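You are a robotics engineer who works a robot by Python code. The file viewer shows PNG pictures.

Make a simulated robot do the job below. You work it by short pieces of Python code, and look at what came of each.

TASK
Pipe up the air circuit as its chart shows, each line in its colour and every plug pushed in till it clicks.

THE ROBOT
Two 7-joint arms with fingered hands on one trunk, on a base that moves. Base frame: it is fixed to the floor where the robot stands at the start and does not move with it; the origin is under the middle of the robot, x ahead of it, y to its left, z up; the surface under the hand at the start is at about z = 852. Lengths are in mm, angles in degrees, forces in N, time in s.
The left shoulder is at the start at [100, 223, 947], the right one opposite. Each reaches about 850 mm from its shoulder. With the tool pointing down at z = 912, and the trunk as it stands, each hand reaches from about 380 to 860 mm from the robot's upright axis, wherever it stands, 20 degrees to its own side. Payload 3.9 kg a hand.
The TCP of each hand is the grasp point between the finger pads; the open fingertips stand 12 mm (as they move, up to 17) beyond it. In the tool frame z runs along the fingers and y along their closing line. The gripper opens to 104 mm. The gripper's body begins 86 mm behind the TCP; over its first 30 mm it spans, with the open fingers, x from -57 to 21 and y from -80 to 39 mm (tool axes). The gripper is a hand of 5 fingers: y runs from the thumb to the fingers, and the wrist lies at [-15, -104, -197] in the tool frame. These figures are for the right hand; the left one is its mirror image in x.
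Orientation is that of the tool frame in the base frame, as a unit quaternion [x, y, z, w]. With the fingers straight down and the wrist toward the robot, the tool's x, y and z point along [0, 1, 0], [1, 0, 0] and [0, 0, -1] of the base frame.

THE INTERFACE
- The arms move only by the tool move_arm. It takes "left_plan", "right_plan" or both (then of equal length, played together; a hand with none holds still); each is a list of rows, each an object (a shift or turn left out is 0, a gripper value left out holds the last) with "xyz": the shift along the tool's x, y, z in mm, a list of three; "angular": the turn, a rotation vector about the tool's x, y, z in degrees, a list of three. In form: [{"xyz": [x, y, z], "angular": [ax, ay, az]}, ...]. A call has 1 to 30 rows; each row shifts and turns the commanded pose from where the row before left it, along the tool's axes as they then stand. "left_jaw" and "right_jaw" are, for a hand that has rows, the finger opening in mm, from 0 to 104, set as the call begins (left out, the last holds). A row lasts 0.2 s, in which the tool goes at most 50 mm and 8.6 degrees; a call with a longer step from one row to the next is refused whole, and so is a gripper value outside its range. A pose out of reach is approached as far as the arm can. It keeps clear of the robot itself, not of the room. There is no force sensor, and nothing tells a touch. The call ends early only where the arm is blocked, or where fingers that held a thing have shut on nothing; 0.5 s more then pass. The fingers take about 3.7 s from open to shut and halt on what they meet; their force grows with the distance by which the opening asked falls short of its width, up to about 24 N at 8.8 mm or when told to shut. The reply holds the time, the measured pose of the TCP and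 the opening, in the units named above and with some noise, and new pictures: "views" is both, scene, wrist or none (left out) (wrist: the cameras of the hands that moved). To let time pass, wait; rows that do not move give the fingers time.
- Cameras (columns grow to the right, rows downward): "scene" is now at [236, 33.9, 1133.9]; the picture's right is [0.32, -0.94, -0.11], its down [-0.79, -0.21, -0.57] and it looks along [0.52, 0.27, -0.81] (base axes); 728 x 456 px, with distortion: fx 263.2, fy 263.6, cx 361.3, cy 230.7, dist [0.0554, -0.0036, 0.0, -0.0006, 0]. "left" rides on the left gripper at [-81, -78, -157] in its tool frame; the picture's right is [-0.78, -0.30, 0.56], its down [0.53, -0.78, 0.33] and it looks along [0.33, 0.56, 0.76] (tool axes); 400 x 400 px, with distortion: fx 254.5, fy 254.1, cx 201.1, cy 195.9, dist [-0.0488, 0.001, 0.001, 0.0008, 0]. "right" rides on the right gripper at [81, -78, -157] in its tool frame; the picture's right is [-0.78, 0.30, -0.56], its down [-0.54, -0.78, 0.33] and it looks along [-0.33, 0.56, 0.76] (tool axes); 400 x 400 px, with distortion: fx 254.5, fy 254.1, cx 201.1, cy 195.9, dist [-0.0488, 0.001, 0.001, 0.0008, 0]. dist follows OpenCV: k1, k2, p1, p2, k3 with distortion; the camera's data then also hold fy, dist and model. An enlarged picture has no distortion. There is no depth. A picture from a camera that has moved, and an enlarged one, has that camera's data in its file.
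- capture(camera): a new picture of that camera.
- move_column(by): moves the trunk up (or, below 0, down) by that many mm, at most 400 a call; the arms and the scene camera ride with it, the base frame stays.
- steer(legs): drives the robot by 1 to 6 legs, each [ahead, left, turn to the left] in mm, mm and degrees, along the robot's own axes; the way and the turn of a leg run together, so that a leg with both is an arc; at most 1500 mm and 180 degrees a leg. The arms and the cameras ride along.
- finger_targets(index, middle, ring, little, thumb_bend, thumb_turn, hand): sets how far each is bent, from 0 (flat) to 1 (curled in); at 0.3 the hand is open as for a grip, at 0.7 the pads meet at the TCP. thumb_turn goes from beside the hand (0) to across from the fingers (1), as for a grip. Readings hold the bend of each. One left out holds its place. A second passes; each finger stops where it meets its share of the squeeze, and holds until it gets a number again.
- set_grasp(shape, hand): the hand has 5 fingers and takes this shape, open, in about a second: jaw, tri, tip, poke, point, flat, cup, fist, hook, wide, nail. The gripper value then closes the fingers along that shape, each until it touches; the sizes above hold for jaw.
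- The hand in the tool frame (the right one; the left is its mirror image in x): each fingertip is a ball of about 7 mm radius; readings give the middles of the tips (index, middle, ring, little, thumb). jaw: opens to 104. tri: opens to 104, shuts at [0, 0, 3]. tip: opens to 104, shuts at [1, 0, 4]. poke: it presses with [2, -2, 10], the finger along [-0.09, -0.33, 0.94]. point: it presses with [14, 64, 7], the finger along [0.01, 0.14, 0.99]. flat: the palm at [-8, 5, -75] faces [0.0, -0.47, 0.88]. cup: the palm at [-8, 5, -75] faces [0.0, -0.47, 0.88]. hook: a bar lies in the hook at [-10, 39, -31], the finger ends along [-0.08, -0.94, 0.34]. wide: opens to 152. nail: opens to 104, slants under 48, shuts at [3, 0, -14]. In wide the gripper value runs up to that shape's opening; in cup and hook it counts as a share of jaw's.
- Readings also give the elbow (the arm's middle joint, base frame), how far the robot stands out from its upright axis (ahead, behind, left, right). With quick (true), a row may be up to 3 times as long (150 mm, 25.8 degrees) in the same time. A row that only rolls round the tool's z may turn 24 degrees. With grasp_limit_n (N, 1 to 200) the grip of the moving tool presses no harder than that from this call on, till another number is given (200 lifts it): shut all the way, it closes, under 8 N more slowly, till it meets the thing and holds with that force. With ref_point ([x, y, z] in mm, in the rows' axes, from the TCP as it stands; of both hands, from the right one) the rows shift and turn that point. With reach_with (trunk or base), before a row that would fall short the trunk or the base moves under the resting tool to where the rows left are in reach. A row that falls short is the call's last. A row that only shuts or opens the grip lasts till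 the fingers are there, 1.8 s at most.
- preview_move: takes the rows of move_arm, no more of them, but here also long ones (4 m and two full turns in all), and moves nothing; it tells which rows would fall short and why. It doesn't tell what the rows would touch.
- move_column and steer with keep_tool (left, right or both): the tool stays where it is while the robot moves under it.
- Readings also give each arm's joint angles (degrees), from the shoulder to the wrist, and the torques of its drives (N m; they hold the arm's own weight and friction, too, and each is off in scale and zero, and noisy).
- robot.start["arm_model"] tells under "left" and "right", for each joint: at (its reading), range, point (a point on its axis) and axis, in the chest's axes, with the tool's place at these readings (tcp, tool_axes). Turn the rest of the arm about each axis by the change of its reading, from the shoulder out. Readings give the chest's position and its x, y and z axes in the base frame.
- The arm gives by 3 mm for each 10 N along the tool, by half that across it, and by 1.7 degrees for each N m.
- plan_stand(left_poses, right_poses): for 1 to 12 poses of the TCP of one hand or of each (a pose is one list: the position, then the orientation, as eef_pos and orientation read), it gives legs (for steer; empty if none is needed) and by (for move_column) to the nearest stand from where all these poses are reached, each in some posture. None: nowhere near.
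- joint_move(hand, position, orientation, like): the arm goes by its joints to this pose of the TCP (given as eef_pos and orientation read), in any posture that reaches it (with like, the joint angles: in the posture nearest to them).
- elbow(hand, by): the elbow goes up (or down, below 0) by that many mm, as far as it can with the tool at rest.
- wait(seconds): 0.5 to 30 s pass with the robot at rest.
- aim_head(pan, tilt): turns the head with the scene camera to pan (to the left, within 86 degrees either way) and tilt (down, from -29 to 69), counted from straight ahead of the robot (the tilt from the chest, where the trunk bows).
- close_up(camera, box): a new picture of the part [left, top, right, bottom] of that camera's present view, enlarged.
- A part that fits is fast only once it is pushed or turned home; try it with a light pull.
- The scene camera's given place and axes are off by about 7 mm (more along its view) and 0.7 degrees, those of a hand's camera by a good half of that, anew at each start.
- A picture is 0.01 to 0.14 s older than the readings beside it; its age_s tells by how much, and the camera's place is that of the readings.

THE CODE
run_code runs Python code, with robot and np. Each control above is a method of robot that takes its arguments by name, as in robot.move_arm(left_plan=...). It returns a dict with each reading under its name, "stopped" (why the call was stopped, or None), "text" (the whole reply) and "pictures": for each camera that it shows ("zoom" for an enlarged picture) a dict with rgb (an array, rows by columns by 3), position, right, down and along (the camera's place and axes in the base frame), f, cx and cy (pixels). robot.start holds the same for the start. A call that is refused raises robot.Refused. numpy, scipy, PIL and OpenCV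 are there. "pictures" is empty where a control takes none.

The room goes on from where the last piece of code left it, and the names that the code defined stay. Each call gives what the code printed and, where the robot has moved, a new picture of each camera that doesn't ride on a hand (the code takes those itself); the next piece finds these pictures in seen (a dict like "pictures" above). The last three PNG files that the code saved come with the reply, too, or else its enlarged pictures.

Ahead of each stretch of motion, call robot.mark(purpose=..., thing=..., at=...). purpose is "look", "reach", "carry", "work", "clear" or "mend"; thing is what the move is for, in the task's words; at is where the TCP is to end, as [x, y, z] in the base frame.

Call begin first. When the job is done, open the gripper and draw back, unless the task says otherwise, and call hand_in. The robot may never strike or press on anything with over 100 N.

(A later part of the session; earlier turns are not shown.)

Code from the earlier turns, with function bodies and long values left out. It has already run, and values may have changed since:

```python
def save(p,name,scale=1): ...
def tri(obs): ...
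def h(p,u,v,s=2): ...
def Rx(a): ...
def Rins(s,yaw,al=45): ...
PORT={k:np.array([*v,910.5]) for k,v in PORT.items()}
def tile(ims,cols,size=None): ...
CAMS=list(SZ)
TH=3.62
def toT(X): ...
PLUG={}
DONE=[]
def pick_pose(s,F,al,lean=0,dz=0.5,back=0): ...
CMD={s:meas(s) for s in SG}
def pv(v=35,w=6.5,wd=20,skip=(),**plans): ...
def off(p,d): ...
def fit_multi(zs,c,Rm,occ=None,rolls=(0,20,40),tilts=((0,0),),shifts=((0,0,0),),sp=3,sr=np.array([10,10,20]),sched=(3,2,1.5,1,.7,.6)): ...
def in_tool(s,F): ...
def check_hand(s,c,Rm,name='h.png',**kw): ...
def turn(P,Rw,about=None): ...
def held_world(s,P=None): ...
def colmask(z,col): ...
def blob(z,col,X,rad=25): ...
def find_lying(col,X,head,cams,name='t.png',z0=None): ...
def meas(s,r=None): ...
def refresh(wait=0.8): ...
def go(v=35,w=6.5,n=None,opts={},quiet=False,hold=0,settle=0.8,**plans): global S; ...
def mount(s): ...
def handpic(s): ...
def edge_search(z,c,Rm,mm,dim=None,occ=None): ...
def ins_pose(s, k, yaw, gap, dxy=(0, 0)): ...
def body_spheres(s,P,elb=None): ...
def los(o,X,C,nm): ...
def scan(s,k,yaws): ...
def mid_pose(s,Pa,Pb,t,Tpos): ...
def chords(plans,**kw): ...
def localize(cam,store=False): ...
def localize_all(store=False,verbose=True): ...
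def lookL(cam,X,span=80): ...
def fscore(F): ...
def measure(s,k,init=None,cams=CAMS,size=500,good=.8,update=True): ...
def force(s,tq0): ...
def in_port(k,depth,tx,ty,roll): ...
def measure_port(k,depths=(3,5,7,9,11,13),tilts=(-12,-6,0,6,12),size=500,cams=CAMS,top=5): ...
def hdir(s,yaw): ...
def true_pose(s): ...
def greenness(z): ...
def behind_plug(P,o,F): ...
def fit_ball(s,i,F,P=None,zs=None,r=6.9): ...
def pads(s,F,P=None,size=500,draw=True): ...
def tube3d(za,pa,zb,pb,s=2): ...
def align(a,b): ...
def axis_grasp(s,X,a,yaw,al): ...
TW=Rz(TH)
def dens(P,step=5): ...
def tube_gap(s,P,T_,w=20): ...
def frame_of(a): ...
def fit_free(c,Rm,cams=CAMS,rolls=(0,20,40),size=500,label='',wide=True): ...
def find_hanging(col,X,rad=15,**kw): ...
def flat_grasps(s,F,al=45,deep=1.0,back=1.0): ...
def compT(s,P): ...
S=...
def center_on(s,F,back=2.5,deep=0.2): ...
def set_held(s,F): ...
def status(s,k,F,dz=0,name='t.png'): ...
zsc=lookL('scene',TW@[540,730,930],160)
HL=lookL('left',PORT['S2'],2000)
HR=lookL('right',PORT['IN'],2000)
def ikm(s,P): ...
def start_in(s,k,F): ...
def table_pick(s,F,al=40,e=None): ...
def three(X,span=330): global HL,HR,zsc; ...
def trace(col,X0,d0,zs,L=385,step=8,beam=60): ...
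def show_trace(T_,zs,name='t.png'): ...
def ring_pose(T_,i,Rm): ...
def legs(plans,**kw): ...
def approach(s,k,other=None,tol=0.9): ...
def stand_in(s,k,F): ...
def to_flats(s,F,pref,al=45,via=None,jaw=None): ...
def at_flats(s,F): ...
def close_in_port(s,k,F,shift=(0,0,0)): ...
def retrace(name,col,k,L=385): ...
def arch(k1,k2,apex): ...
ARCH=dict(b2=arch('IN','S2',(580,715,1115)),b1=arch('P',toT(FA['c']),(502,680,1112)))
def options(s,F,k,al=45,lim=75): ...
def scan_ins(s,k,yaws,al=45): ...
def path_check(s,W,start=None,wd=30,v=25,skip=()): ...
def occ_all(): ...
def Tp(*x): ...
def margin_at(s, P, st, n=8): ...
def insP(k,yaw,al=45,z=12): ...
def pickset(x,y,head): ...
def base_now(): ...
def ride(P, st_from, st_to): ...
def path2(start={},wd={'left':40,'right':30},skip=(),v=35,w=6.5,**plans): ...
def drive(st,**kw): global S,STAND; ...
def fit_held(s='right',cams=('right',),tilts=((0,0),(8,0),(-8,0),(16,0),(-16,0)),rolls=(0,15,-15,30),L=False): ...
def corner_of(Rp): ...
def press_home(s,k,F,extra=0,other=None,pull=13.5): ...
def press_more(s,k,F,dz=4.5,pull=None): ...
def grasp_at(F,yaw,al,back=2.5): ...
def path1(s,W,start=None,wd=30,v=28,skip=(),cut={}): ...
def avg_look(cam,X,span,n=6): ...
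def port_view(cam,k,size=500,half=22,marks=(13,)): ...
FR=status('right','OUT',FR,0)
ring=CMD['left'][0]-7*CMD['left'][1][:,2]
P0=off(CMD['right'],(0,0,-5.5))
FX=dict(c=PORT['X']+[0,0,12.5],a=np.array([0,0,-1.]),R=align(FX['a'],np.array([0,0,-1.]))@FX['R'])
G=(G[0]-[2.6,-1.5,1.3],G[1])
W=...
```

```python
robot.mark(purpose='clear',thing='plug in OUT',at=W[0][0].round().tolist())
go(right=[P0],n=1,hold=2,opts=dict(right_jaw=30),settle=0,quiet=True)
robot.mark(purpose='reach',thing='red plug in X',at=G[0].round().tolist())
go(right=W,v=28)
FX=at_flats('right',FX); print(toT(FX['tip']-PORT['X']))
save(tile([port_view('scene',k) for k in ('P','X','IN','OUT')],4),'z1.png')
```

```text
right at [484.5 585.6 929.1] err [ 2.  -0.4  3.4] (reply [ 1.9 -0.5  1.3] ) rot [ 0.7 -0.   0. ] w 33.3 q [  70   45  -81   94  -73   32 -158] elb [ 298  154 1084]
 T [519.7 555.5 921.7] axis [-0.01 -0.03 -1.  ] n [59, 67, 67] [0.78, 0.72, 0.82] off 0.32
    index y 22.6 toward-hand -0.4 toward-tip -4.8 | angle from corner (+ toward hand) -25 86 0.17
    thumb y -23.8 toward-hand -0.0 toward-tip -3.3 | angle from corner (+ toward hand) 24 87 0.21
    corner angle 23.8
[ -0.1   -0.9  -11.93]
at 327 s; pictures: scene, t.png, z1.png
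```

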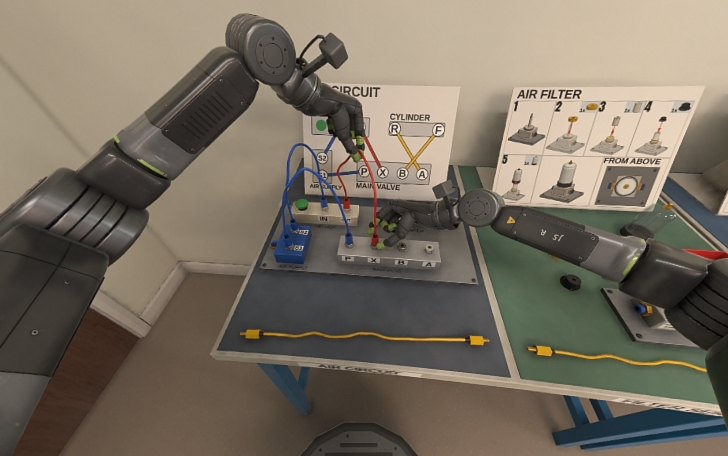

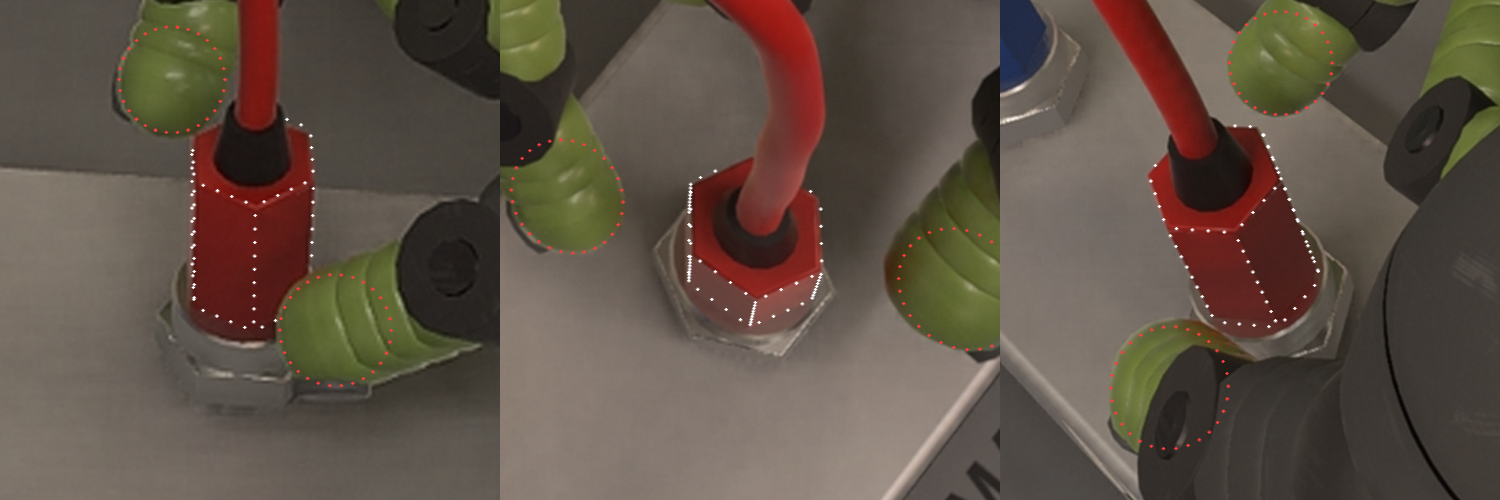

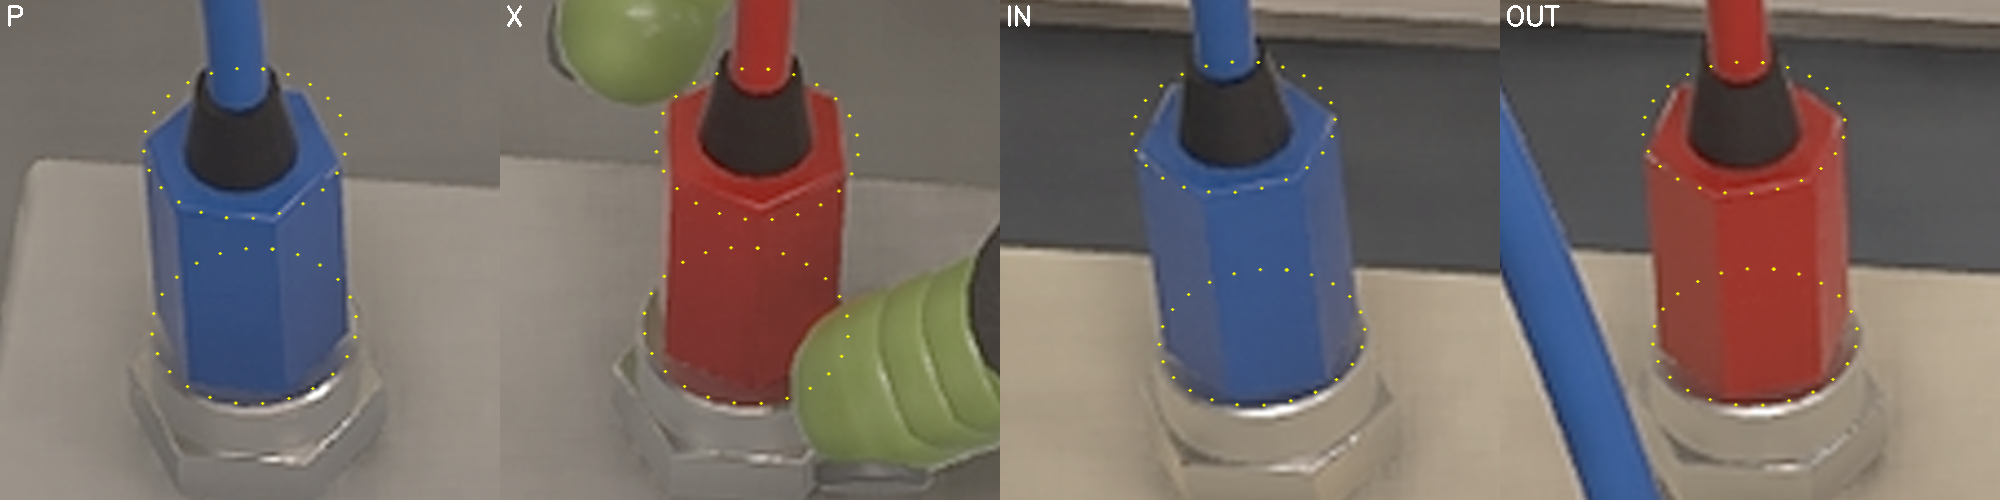

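```python
robot.mark(purpose='work',thing='red plug into X',at=(CMD['right'][0]-[0,0,2]).round().tolist())
FX=close_in_port('right','X',FX,shift=(0.4,0,0)); ims=FX['ims']
if FX['ok']:
    go(right=[off(CMD['right'],(-1,-.5,-13))],n=5,opts=dict(grasp_limit_n=23),settle=0.1,quiet=True)
    FX=status('right','X',FX,-2); save(tile(ims+FX['ims'],3),'t.png')
```

```text
right X tip-port [  0.24  -0.45 -12.45] tilt [ 0.2 -0.8] | held [-3.   1.1  3.5] al 41.2 skew -0.3 roll -23.0 | n [38, 37, 39] [0.89, 0.76, 0.95] off 0.17
    index y 11.4 toward-hand -1.0 toward-tip -4.9 | angle from corner (+ toward hand) -28 30 0.1
    thumb y -12.9 toward-hand 0.1 toward-tip -4.4 | angle from corner (+ toward hand) 23 64 0.16
    force [1.4 1.6 0.7] give [ 0.  -0.2 -1.9] w 11.0
right X tip-port [ -0.34   0.99 -13.29] tilt [-1.7 -0.6] | held [ 6.7  3.2 -3.9] al 42.4 skew -1.7 roll -26.2 | n [39, 42, 42] [0.91, 0.7, 0.88] off 0.14
    index y 11.2 toward-hand 0.2 toward-tip -3.3 | angle from corner (+ toward hand) -25 28 0.08
    thumb y -13.0 toward-hand -0.7 toward-tip -3.7 | angle from corner (+ toward hand) 23 66 0.17
    force [ -0.1   3.3 -12. ] give [2.2 0.8 8. ] w 10.9
at 331 s; pictures: scene, t.png
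```

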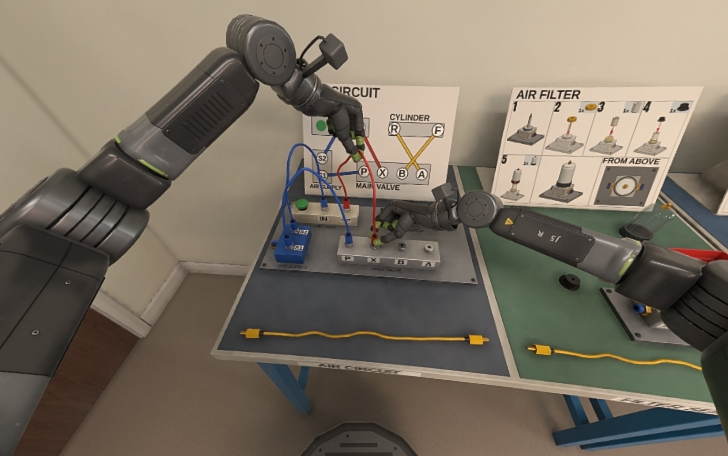

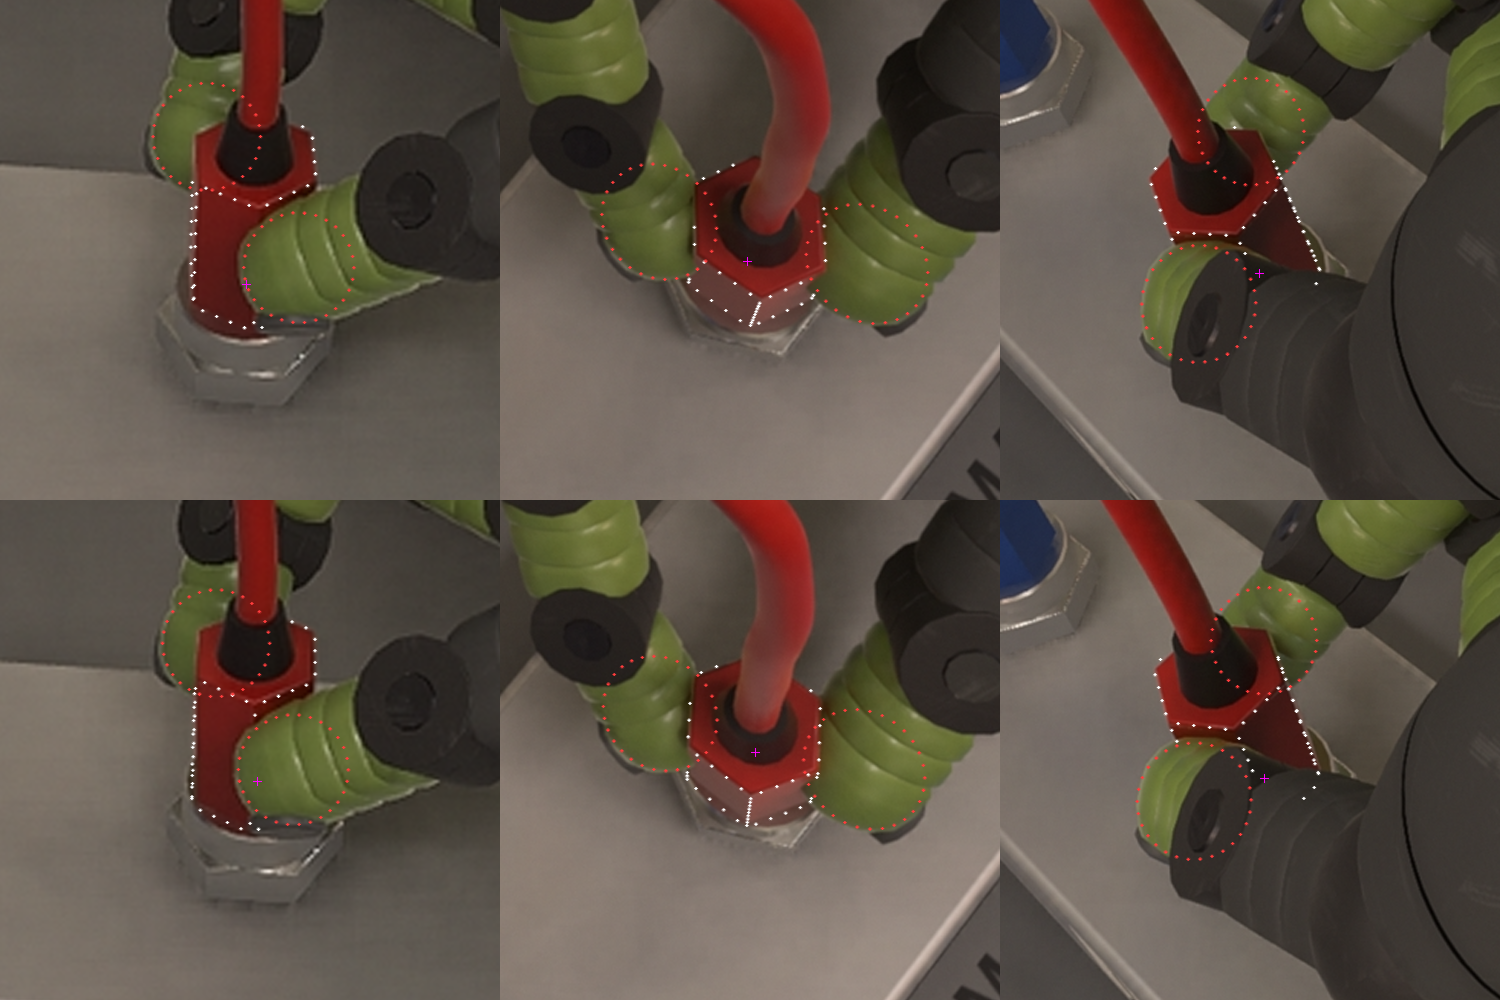

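```python
go(right=[off(CMD['right'],(1.3,.5,17.5))],n=5,settle=0.3,quiet=True)
FX=status('right','X',FX,1)
```

```text
right X tip-port [ -0.06  -0.72 -11.77] tilt [-0.2 -1.7] | held [-5.6  0.8  6.4] al 40.7 skew -1.1 roll -23.2 | n [40, 37, 36] [0.86, 0.65, 0.9] off 0.17
    index y 11.2 toward-hand -1.0 toward-tip -5.9 | angle from corner (+ toward hand) -28 29 0.04
    thumb y -12.9 toward-hand 0.3 toward-tip -5.2 | angle from corner (+ toward hand) 25 63 0.17
    force [ 1.9 -0.1  9.6] give [-0.2  0.2 -3.8] w 10.2
at 332 s; pictures: scene, t.png
```

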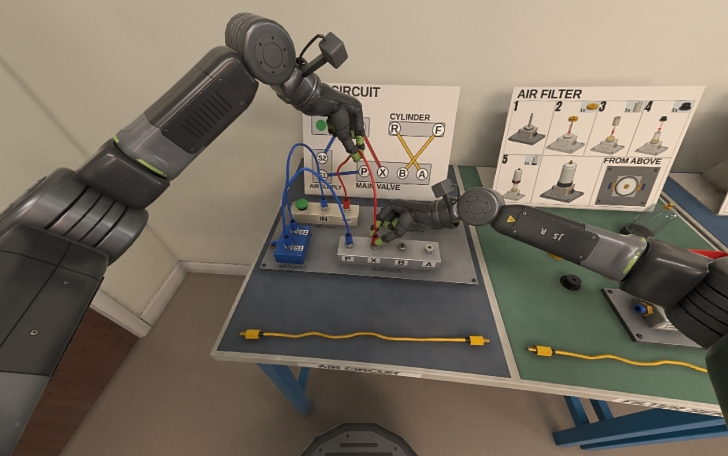

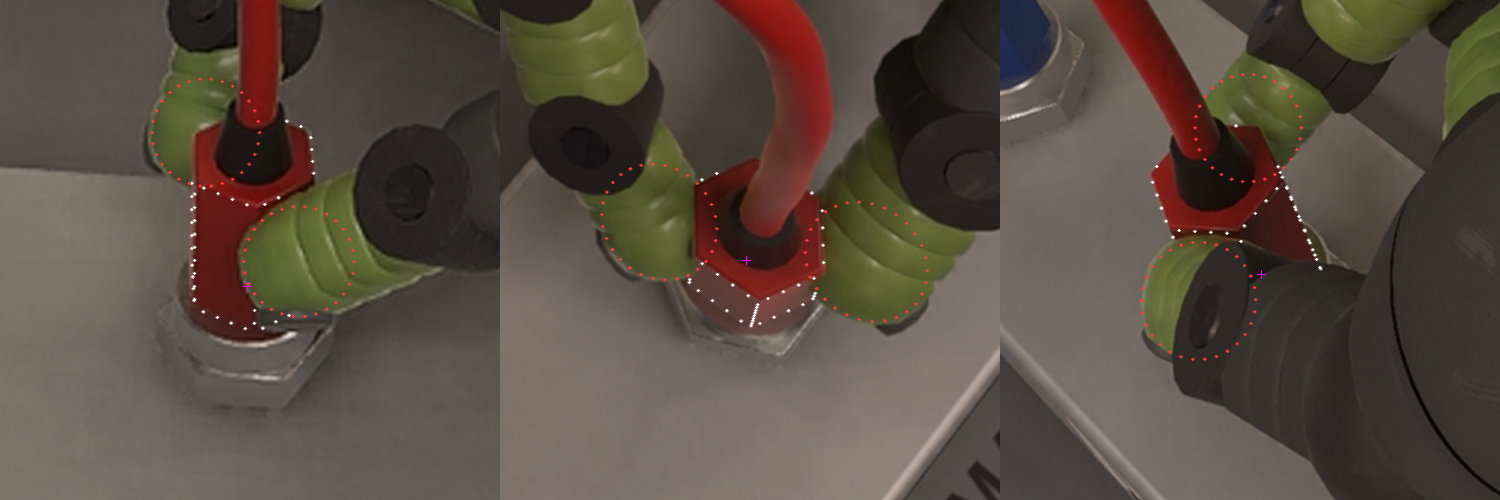

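```python
Fp=PLUG['y1R']
PS=[('right',pick_pose('right',Fp,42)),('right',(Tp(365,470,965),Rins('right',TH+5,42))),('left',(Tp(350,645,958),Rins('left',TH,55))),
    ('right',insP('A',27,35)),('right',insP('A',-4)),('right',insP('R',17,37)),('right',off(insP('R',20,37),(-10,20,20))),('left',(Tp(577,475,1120),Rins('left',TH-28,70)))]
for st in ((0,430,3),(10,430,3),(20,440,5),(10,400,5),(0,400,8),(10,460,3),(0,460,5),(-10,420,8)):
    print(st,[margin_at(s,P,(*st,0),n=16) for s,P in PS])
print(base_now())
```

```text
(0, 430, 3) [14, 8, 7, 25, 20, 20, 18, 48]
(10, 430, 3) [14, 6, 5, 12, 18, 19, 18, 46]
(20, 440, 5) [14, 2, 4, 24, 18, 20, 19, 40]
(10, 400, 5) [12, 7, 9, 16, 15, 17, 18, 43]
(0, 400, 8) [14, 7, 13, 24, 14, 19, 17, 42]
(10, 460, 3) [14, 4, 3, 24, 21, 20, 19, 45]
(0, 460, 5) [14, 5, 6, 25, 23, 21, 19, 39]
(-10, 420, 8) [14, 7, 13, 12, 17, 13, 13, 36]
[ 22.07 553.11   4.68]
at 332 s; pictures: none, as the robot has not moved
```

```python
ST=base_now(); STP=np.array([-4,415,5.5])
HOV=ride(off(pick_pose('right',Fp,42),(0,0,42)),STP,ST)
LRDY=ride((Tp(345,680,1110),Rins('left',TH+4,60)),STP,ST)
P0=off(CMD['right'],(0,0,-5.5)); L0=CMD['left']
WR=[off(P0,26*hdir('right',29)+[-1,0,14]),mid_pose('right',P0,HOV,.12,(505,505,960)),mid_pose('right',P0,HOV,.35,(440,490,960)),mid_pose('right',P0,HOV,.7,(385,488,935)),HOV]
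WL=[off(L0,(2,6,40)),mid_pose('left',L0,LRDY,.15,(565,615,1160)),mid_pose('left',L0,LRDY,.5,(480,680,1175)),mid_pose('left',L0,LRDY,.8,(410,760,1150)),LRDY]
path2(start=dict(right=P0),right=WR,left=WL)
```

```text
every row is in reach
left fingertips at the last pose, as now bent (base frame): [[329.0, 833.0, 1107.0], [317.0, 873.0, 1157.0], [313.0, 890.0, 1154.0], [310.0, 903.0, 1152.0], [318.0, 835.0, 1107.0]]
right fingertips at the last pose, as now bent (base frame): [[345.0, 512.0, 900.0], [328.0, 545.0, 954.0], [327.0, 537.0, 970.0], [326.0, 531.0, 982.0], [321.0, 510.0, 903.0]]
0 ('r', [526, 544, 931], ('thumb/X', 4.8), [('r', 17, 'thumb')]) ('l', [586, 601, 1104], '', [('r', 13, 'thumb')]) 126
1 ('r', [529, 525, 944], ('index/X', 13.7), [('r', 23, 'index')]) ('l', [587, 604, 1123], '', [('r', 22, 'index')]) 141
2 ('r', [512, 509, 958], ('index/X', 19.5), []) ('l', [582, 609, 1145], '', []) 158
3 ('r', [494, 501, 960], ('index/X', 28.6), []) ('l', [565, 615, 1160], '', []) 171
4 ('r', [473, 495, 960], ('index/X', 35.4), []) ('l', [545, 627, 1166], '', []) 177
5 ('r', [453, 491, 960], ('index/X', 45.3), []) ('l', [526, 641, 1171], '', []) 178
6 ('r', [436, 490, 960], ('index/X', 55.8), []) ('l', [507, 656, 1173], '', []) 176
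7 ('r', [423, 489, 958], ('index/X', 65.4), []) ('l', [489, 672, 1175], '', []) 173
8 ('r', [411, 488, 953], ('index/main', 69.9), []) ('l', [471, 688, 1175], '', []) 171
9 ('r', [400, 488, 947], ('index/main', 72.7), []) ('l', [455, 705, 1171], '', []) 170
10 ('r', [391, 488, 940], ('index/main', 75.7), []) ('l', [439, 723, 1166], '', []) 170
11 ('r', [384, 488, 934], ('index/table', 70.5), []) ('l', [425, 741, 1159], '', []) 170
12 ('r', [378, 488, 928], ('index/table', 64.7), []) ('l', [411, 759, 1151], '', []) 173
13 ('r', [372, 489, 921], ('index/table', 58.5), []) ('l', [398, 777, 1141], '', []) 177
14 ('r', [367, 489, 914], ('index/table', 51.9), []) ('l', [387, 793, 1128], '', []) 180
15 ('r', [364, 489, 908], ('index/table', 46.4), []) ('l', [379, 807, 1116], '', []) 173
16 ('r', [363, 490, 905], ('index/table', 43.6), []) ('l', [375, 813, 1110], '', []) 170
at 332 s; pictures: scene
```

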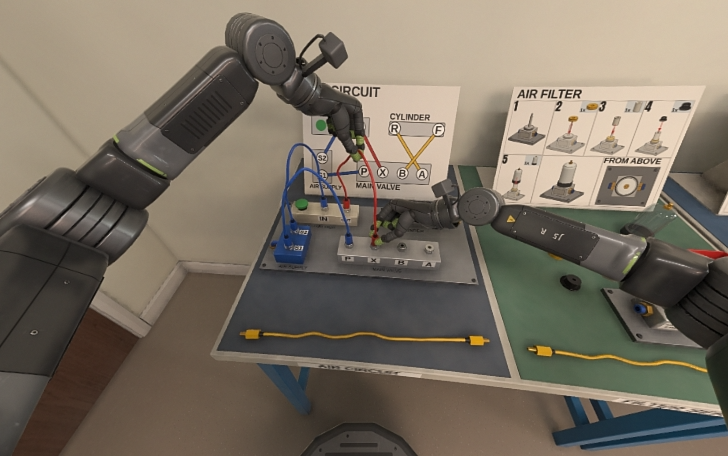

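```python
robot.mark(purpose='clear',thing='red line OUT-X',at=WR[0][0].round().tolist())
go(right=[P0],left=[off(L0,(0,0,3))],n=1,hold=2,opts=dict(right_jaw=30,left_jaw=40),settle=0,quiet=True)
robot.mark(purpose='reach',thing='yellow line, right plug',at=(Fp['c']+[0,0,42]).round().tolist())
if go(right=WR,left=WL,settle=0.3):
    drive(STP)
    FR=find_lying('y',Fp['c'],-83,['right'])
localize_all(); three(Tp(540,600,1000),420)
```

```text
right at [333.6 513.6 904.7] err [ 1.8  2.  -0. ] (reply [2.1 2.  0.1] ) rot [ 0.4 -0.1 -0.2] w 33.4 q [ 104   -1 -121  119 -110  108  -71] elb [ 356  410 1228]
left at [ 324.3  836.  1109. ] err [ 1.5  0.9 -1. ] (reply [ 0.2  2.  -0.6] ) rot [-0.3 -0.3 -0.1] w 40.1 q [ 67  83 -41 131  93 -65  58] elb [ -22 1104 1165]
base [ -8.16 414.24   5.68] None
left [ 347.6  680.  1110. ]
right [341.2 356.7 905.8]
plug [315.96 371.56 858.92] T [338.79 350.87 858.92] head -83.7 [0.88] [ 0.01 -0.03]
  scene {'B': 0.05, 'A': 0.01, 'R': 0.02, 'F': 0.04}
  left {'B': 0.04, 'A': 0.13, 'F': 0.13}
  right {'A': 0.01}
at 341 s; pictures: scene, t.png, z1.png, h.png
```

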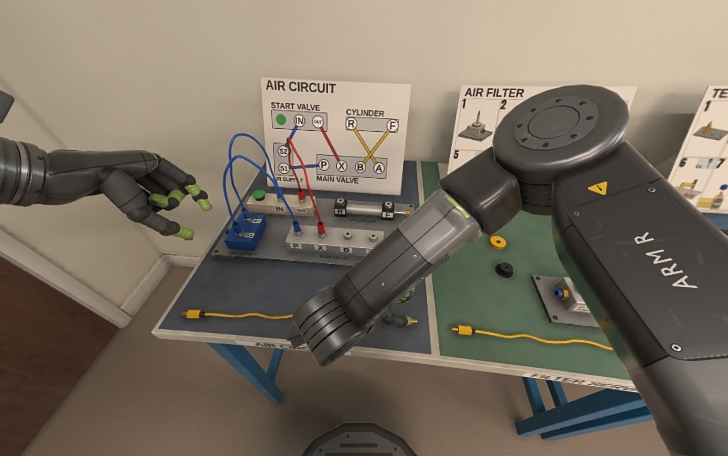

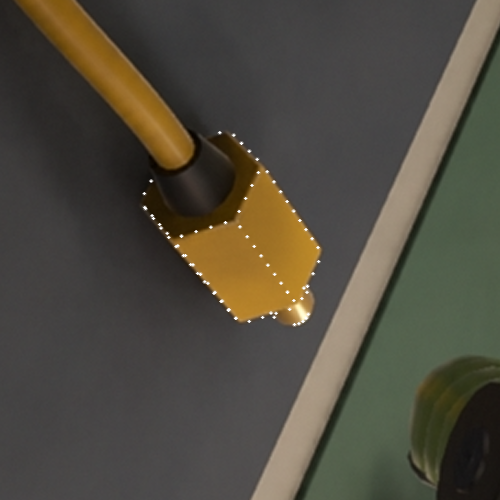

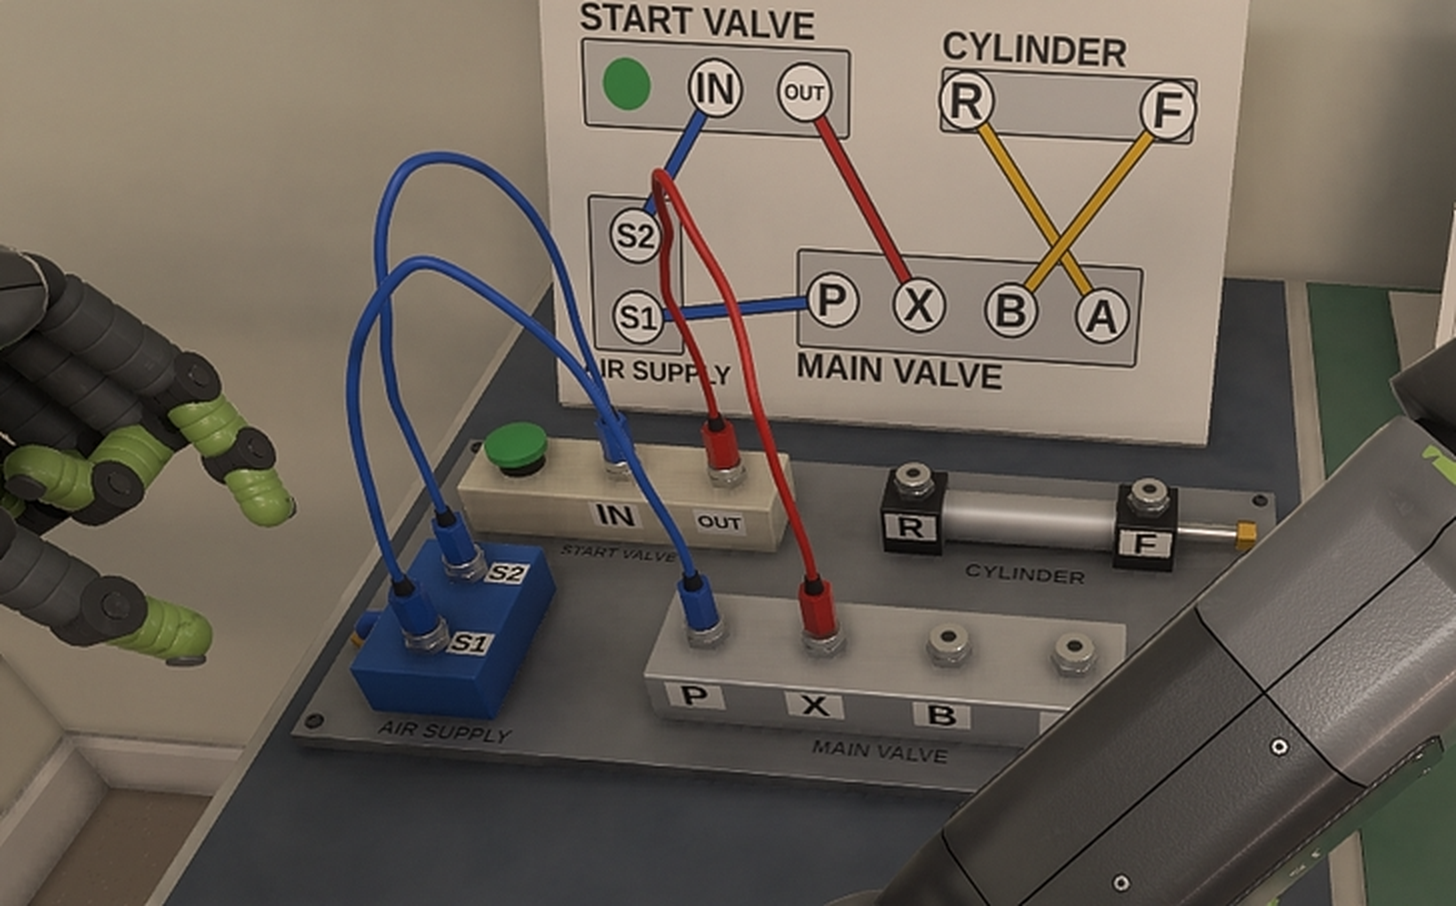

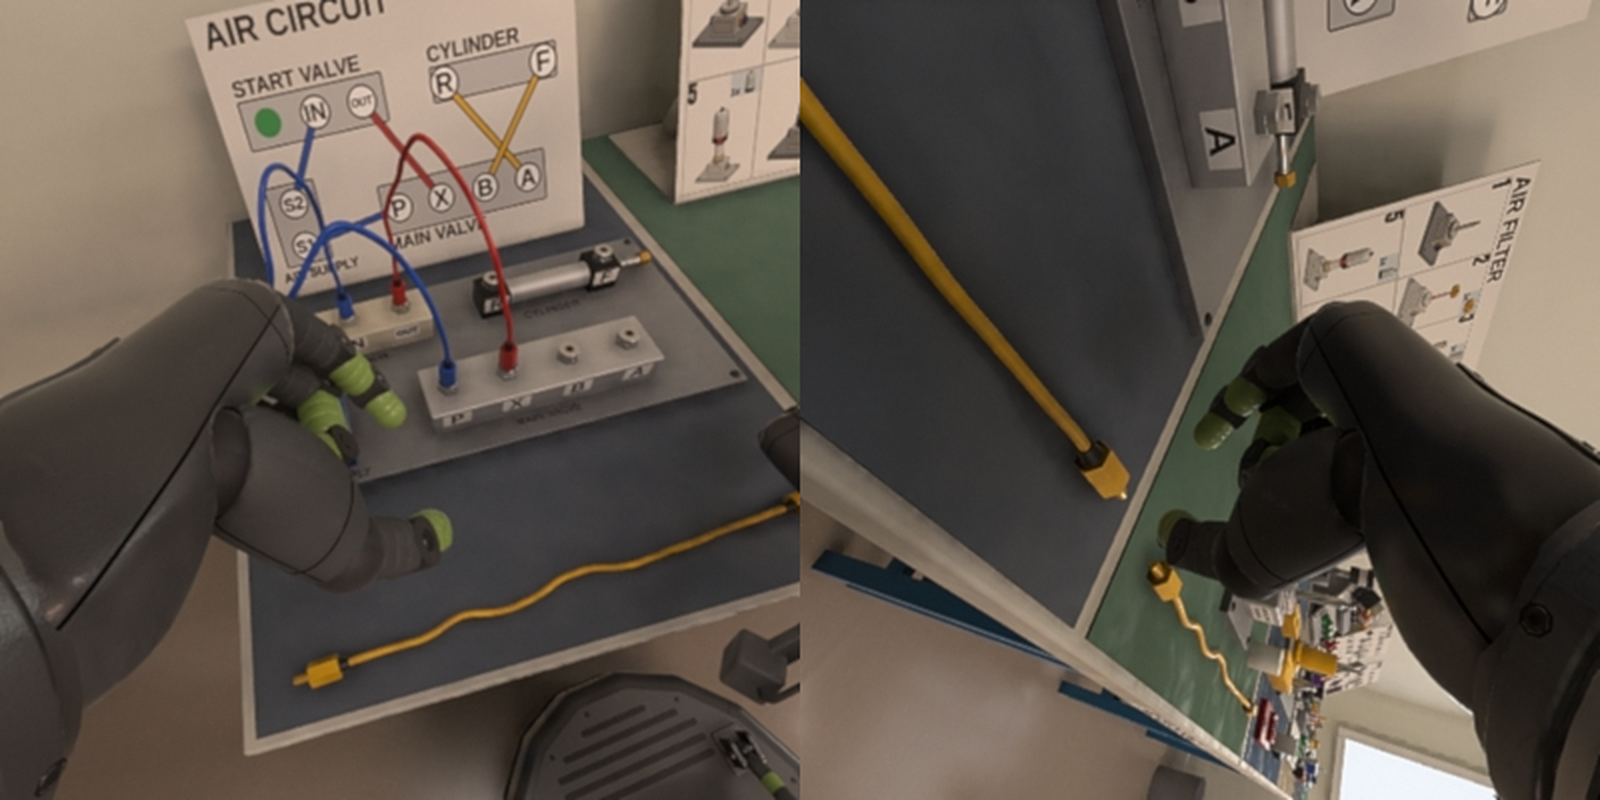

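```python
Xa,e_=tri([h(zsc,660,174),h(HL,417,137)]); print(toT(Xa),e_); ARCH['r']=arch('X','OUT',toT(Xa))
e=meas('right')[0]-CMD['right'][0]; print(e)
print(table_pick('right',FR,al=42,e=e+[0,0,.3]))
Fh=fit_held(); pads('right',Fh,P=meas('right')); save(Fh['ims'][0],'z1.png')
```

```text
[ 581.9   614.7  1111.76] [0.02, 0.02]
[ 1.79  2.04 -0.02]
right at [315.4 375.3 862. ] err [1.5 2.9 2.3] (reply [2.3 3.3 3.2] ) rot [ 0.3 -0.4 -0.2] w 26.8 q [  96   -2 -124  116 -116  110  -70] elb [ 347  274 1183]
right at [317.4 376.8 864.3] err [3.5 4.4 4.7] (reply [5.9 5.9 4.3] ) rot [ 0.4 -1.  -0.1] w 3.8 q [  96   -2 -124  116 -116  110  -69] elb [ 347  274 1183]
right at [315.3 374.6 881.2] err [ 1.4  2.2 -0.4] (reply [ 2.4  2.3 -1.3] ) rot [ 0.5 -0.   0. ] w 4.4 q [  98    0 -122  118 -114  111  -70] elb [ 347  268 1201]
True
held [0.9 1.2 6.9] al 40.7 skew 2.6 roll -8.0 [38] [0.89]
    index y 15.7 toward-hand 3.1 toward-tip -0.4 | angle from corner (+ toward hand) 3 13 0.6
    thumb y -15.6 toward-hand 2.7 toward-tip -1.9 | angle from corner (+ toward hand) 18 21 0.2
at 345 s; pictures: scene, t.png, z1.png
```

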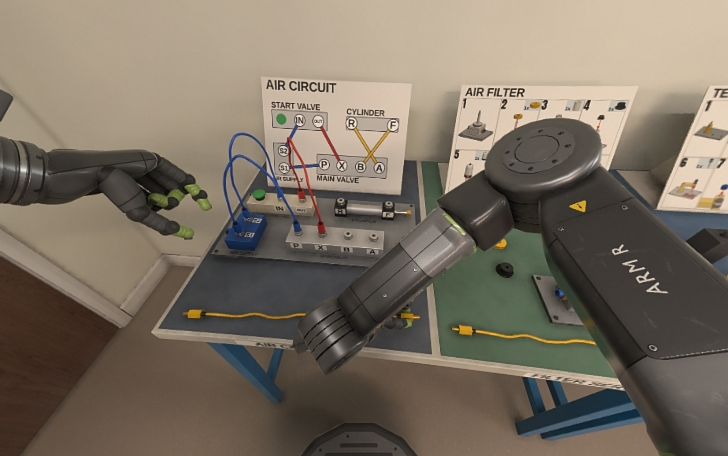

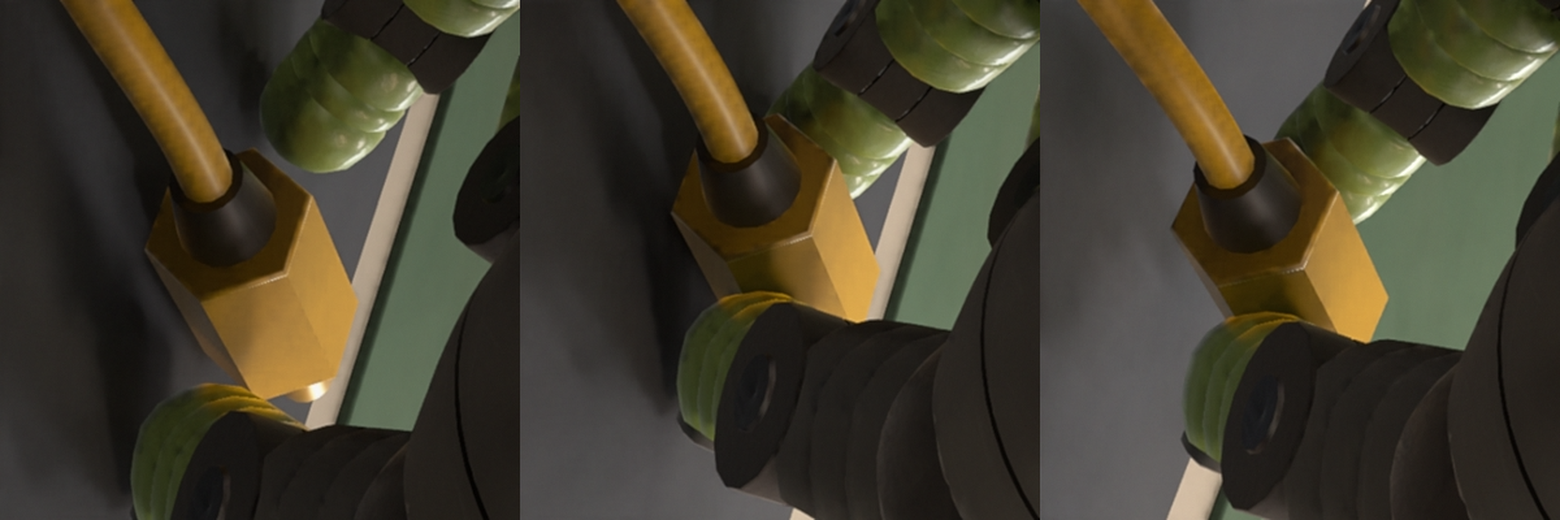

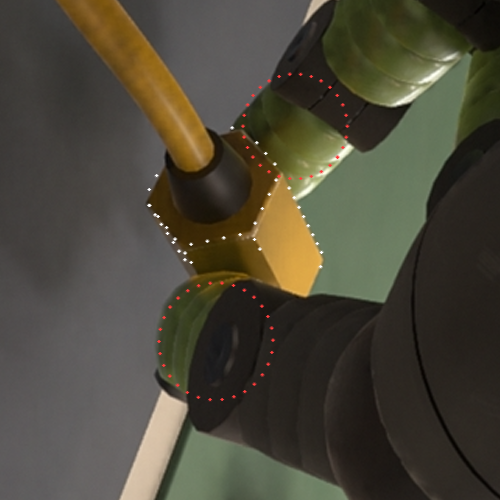

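```python
P0=CMD['right']; U=(Tp(372,458,965),Rins('right',TH+5,42))
W=[mid_pose('right',P0,U,.45,(350,392,935)),U]
pv(right=W)
robot.mark(purpose='carry',thing='yellow line',at=U[0].round().tolist())
go(right=W,opts=dict(grasp_limit_n=8))
localize_all(); 
Fh=fit_held(cams=CAMS,L=True); pads('right',Fh)
three(Tp(340,610,930),460); save(tile(Fh['ims'],3),'t.png')
```

```text
16 rows: every row is in reach
right fingertips at the last pose, as now bent (base frame): [[357.0, 488.0, 962.0], [347.0, 436.0, 994.0], [348.0, 419.0, 987.0], [349.0, 408.0, 982.0], [330.0, 483.0, 963.0]]
  right [('index/table', (24.5, 0)), ('thumb/table', (24.6, 0)), ('mid/table', (54.4, 0)), ('ring/table', (69.9, 0)), ('index/board', (92.6, 3))]
  hands apart (171, 'thumb', 'cam')
right at [344.1 480.9 965. ] err [ 1.8  0.3 -0. ] (reply [ 0.8 -0.2 -0.4] ) rot [ 0.6  0.  -0.2] w 2.6 q [  81   47  -99  135 -160   50  -49] elb [ 292   10 1125]
  scene {'B': 0.02, 'A': 0.01, 'R': 0.01, 'F': 0.02}
  left {'B': 0.11, 'A': 0.07, 'F': 0.03}
  right {'B': 0.02, 'R': 0.07, 'F': 0.04}
held [ 1.4 -0.3  5.3] al 35.6 skew 2.7 roll -6.8 [33, 58, 29] [0.98, 0.85, 0.95]
    index y 13.2 toward-hand 0.7 toward-tip 1.7 | angle from corner (+ toward hand) -4 17 0.06
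    thumb y -13.6 toward-hand 1.6 toward-tip 0.2 | angle from corner (+ toward hand) 13 66 0.16
at 349 s; pictures: scene, z1.png, h.png, t.png
```

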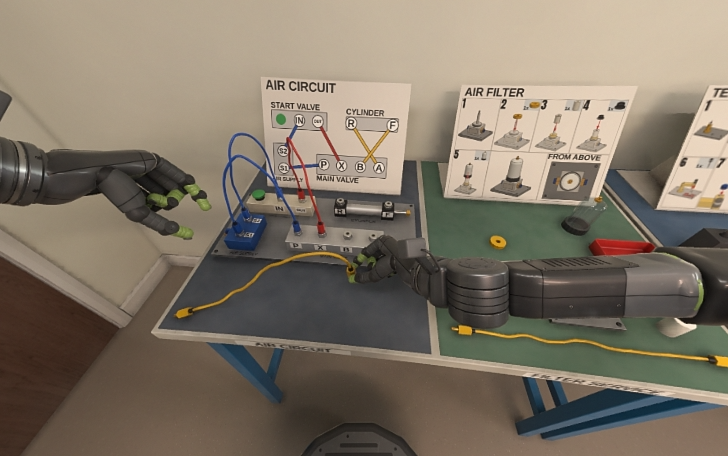

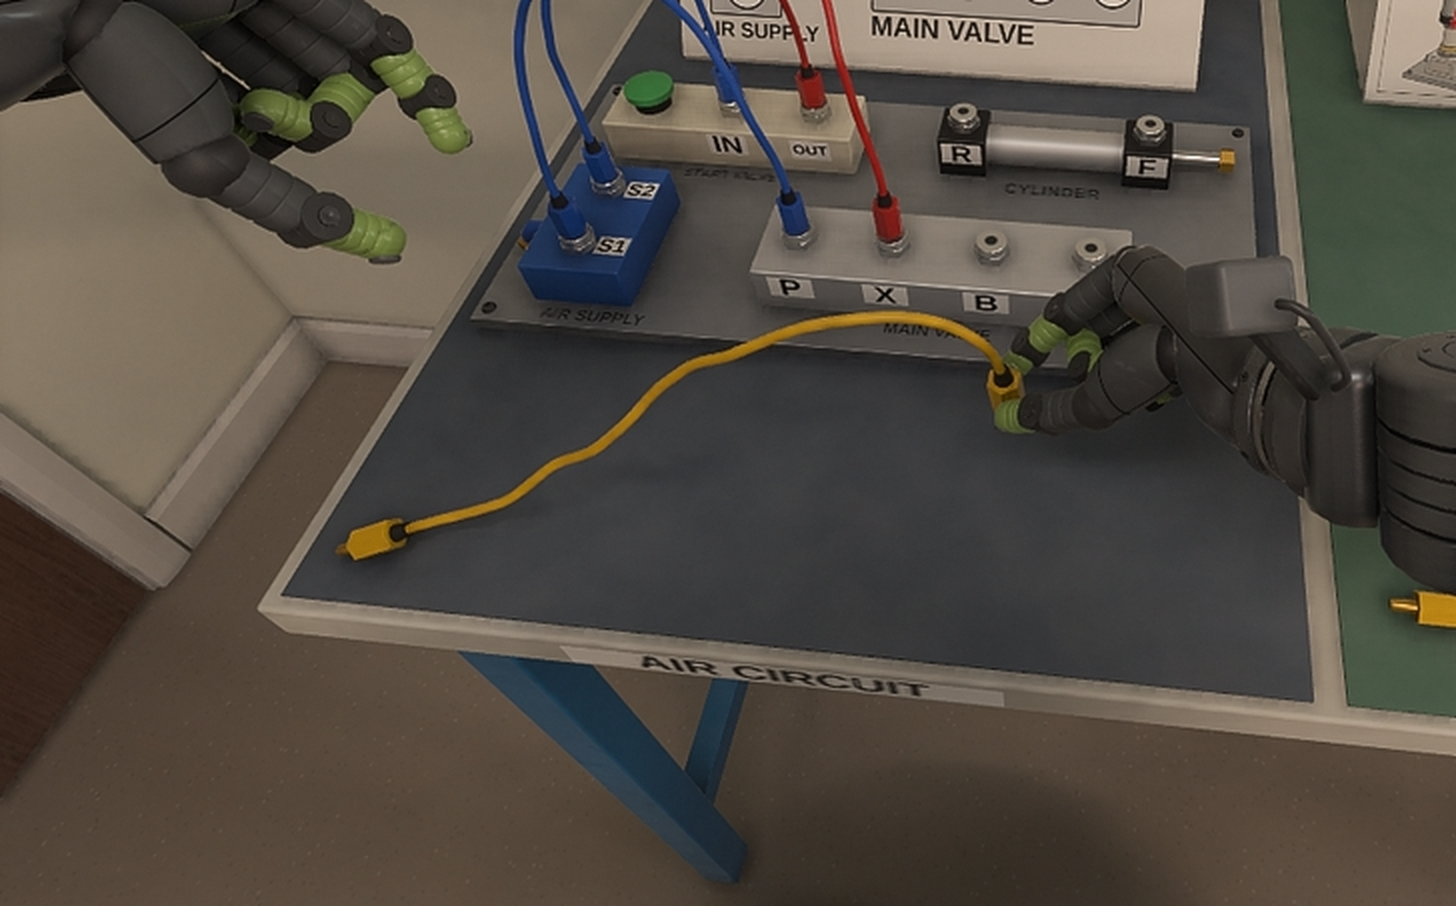

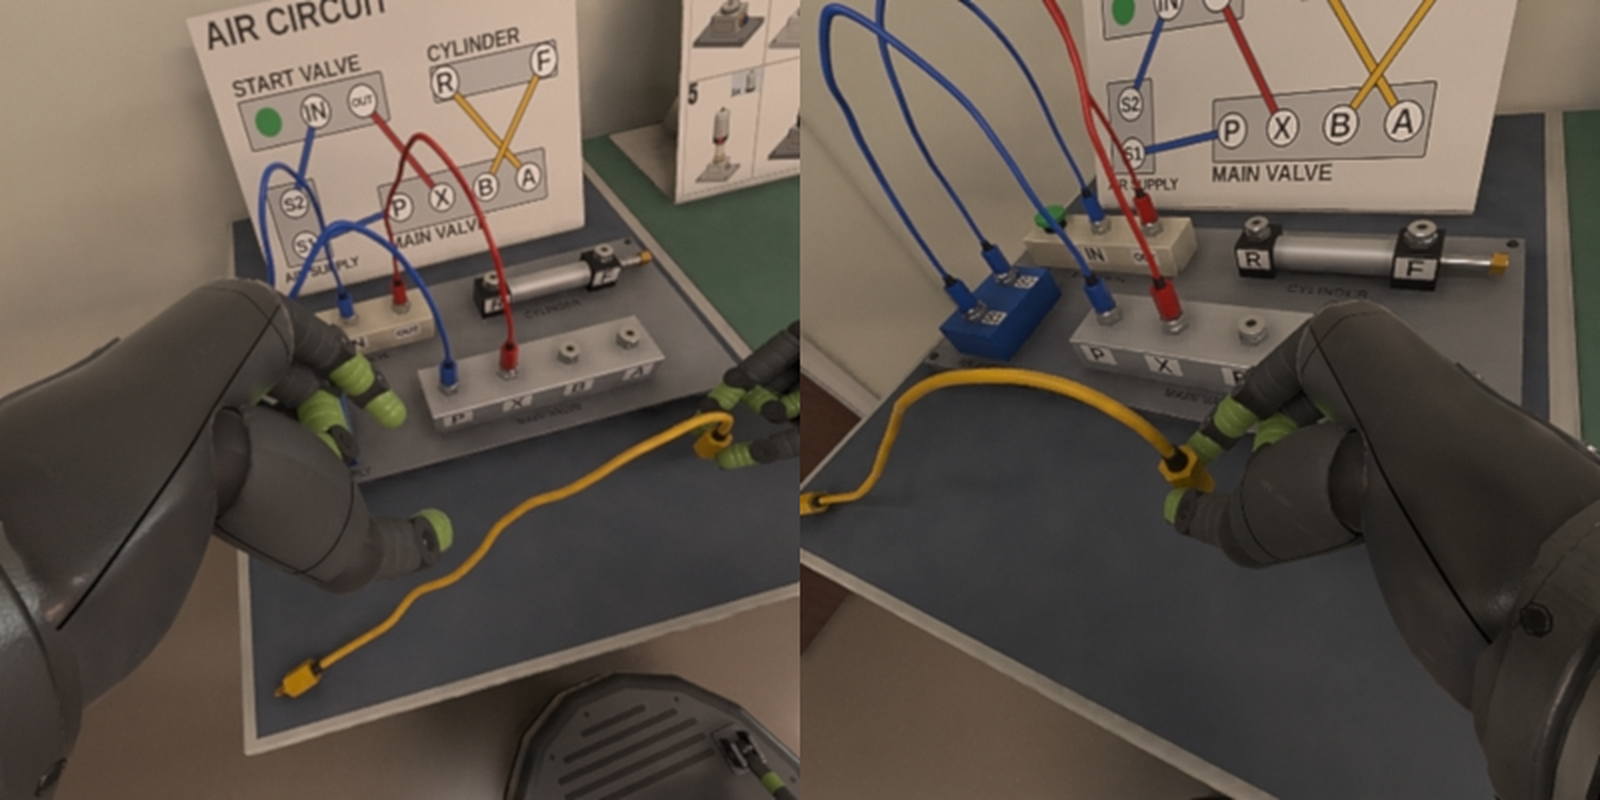

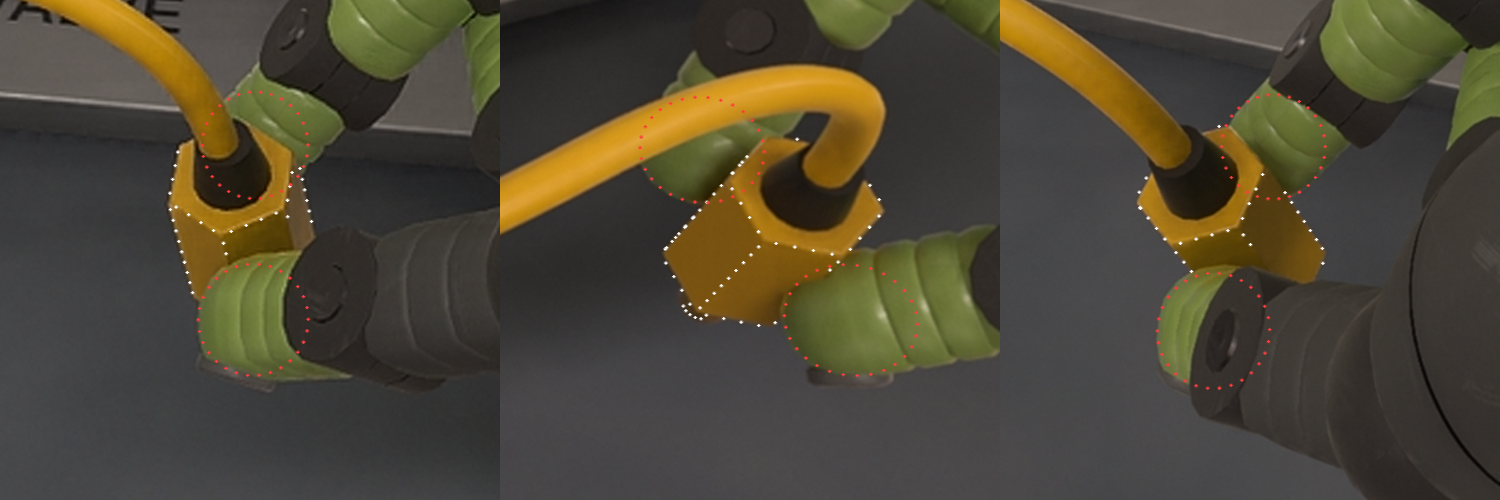

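```python
print(S['right_fingertips'],S['right_bend'],S['right_gripper_width'])
FR=Fh; set_held('right',FR)
TUBE,c_=trace('y',FR['c']-20*FR['a'],-FR['a'],[zsc,HL,HR],beam=300); print(c_); print((TUBE[::4]@TW).round())
show_trace(TUBE,[zsc,HL,HR])
G=ring_pose(TUBE,27,Rins('left',TH+5,55)); G=compT('left',G); PG=(G[0]-50*G[1][:,2],G[1]); print(toT(G[0]))
pv(left=[PG,G],wd=40)
```

```text
[[0.0, 15.0, 6.4], [-9.1, -4.3, -54.0], [-25.1, -5.5, -62.4], [-35.9, -6.8, -66.9], [0.2, -12.7, 4.3]] [0.62, 0.97, 0.99, 1.0, 0.68, 1.0] 2.6
0.7267402148479007
[[ 372.  465.  982.]
 [ 369.  479. 1010.]
 [ 365.  507. 1025.]
 [ 360.  538. 1024.]
 [ 357.  567. 1012.]
 [ 356.  594.  996.]
 [ 357.  620.  976.]
 [ 348.  641.  955.]
 [ 339.  664.  934.]
 [ 341.  689.  914.]
 [ 331.  714.  896.]
 [ 324.  742.  883.]
 [ 320.  771.  870.]]
[350.41 628.88 953.17]
7 rows: every row is in reach
left fingertips at the last pose, as now bent (base frame): [[338.0, 653.0, 950.0], [302.0, 685.0, 986.0], [297.0, 702.0, 983.0], [294.0, 714.0, 982.0], [284.0, 645.0, 950.0]]
  left [('index/table', (91.8, 6)), ('thumb/table', (91.9, 6)), ('little/table', (105.4, 6)), ('ring/table', (106.4, 6)), ('index/P', (126.7, 4))]
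  hands apart (154, 'index', 'index')
at 349 s; pictures: scene, t.png
```

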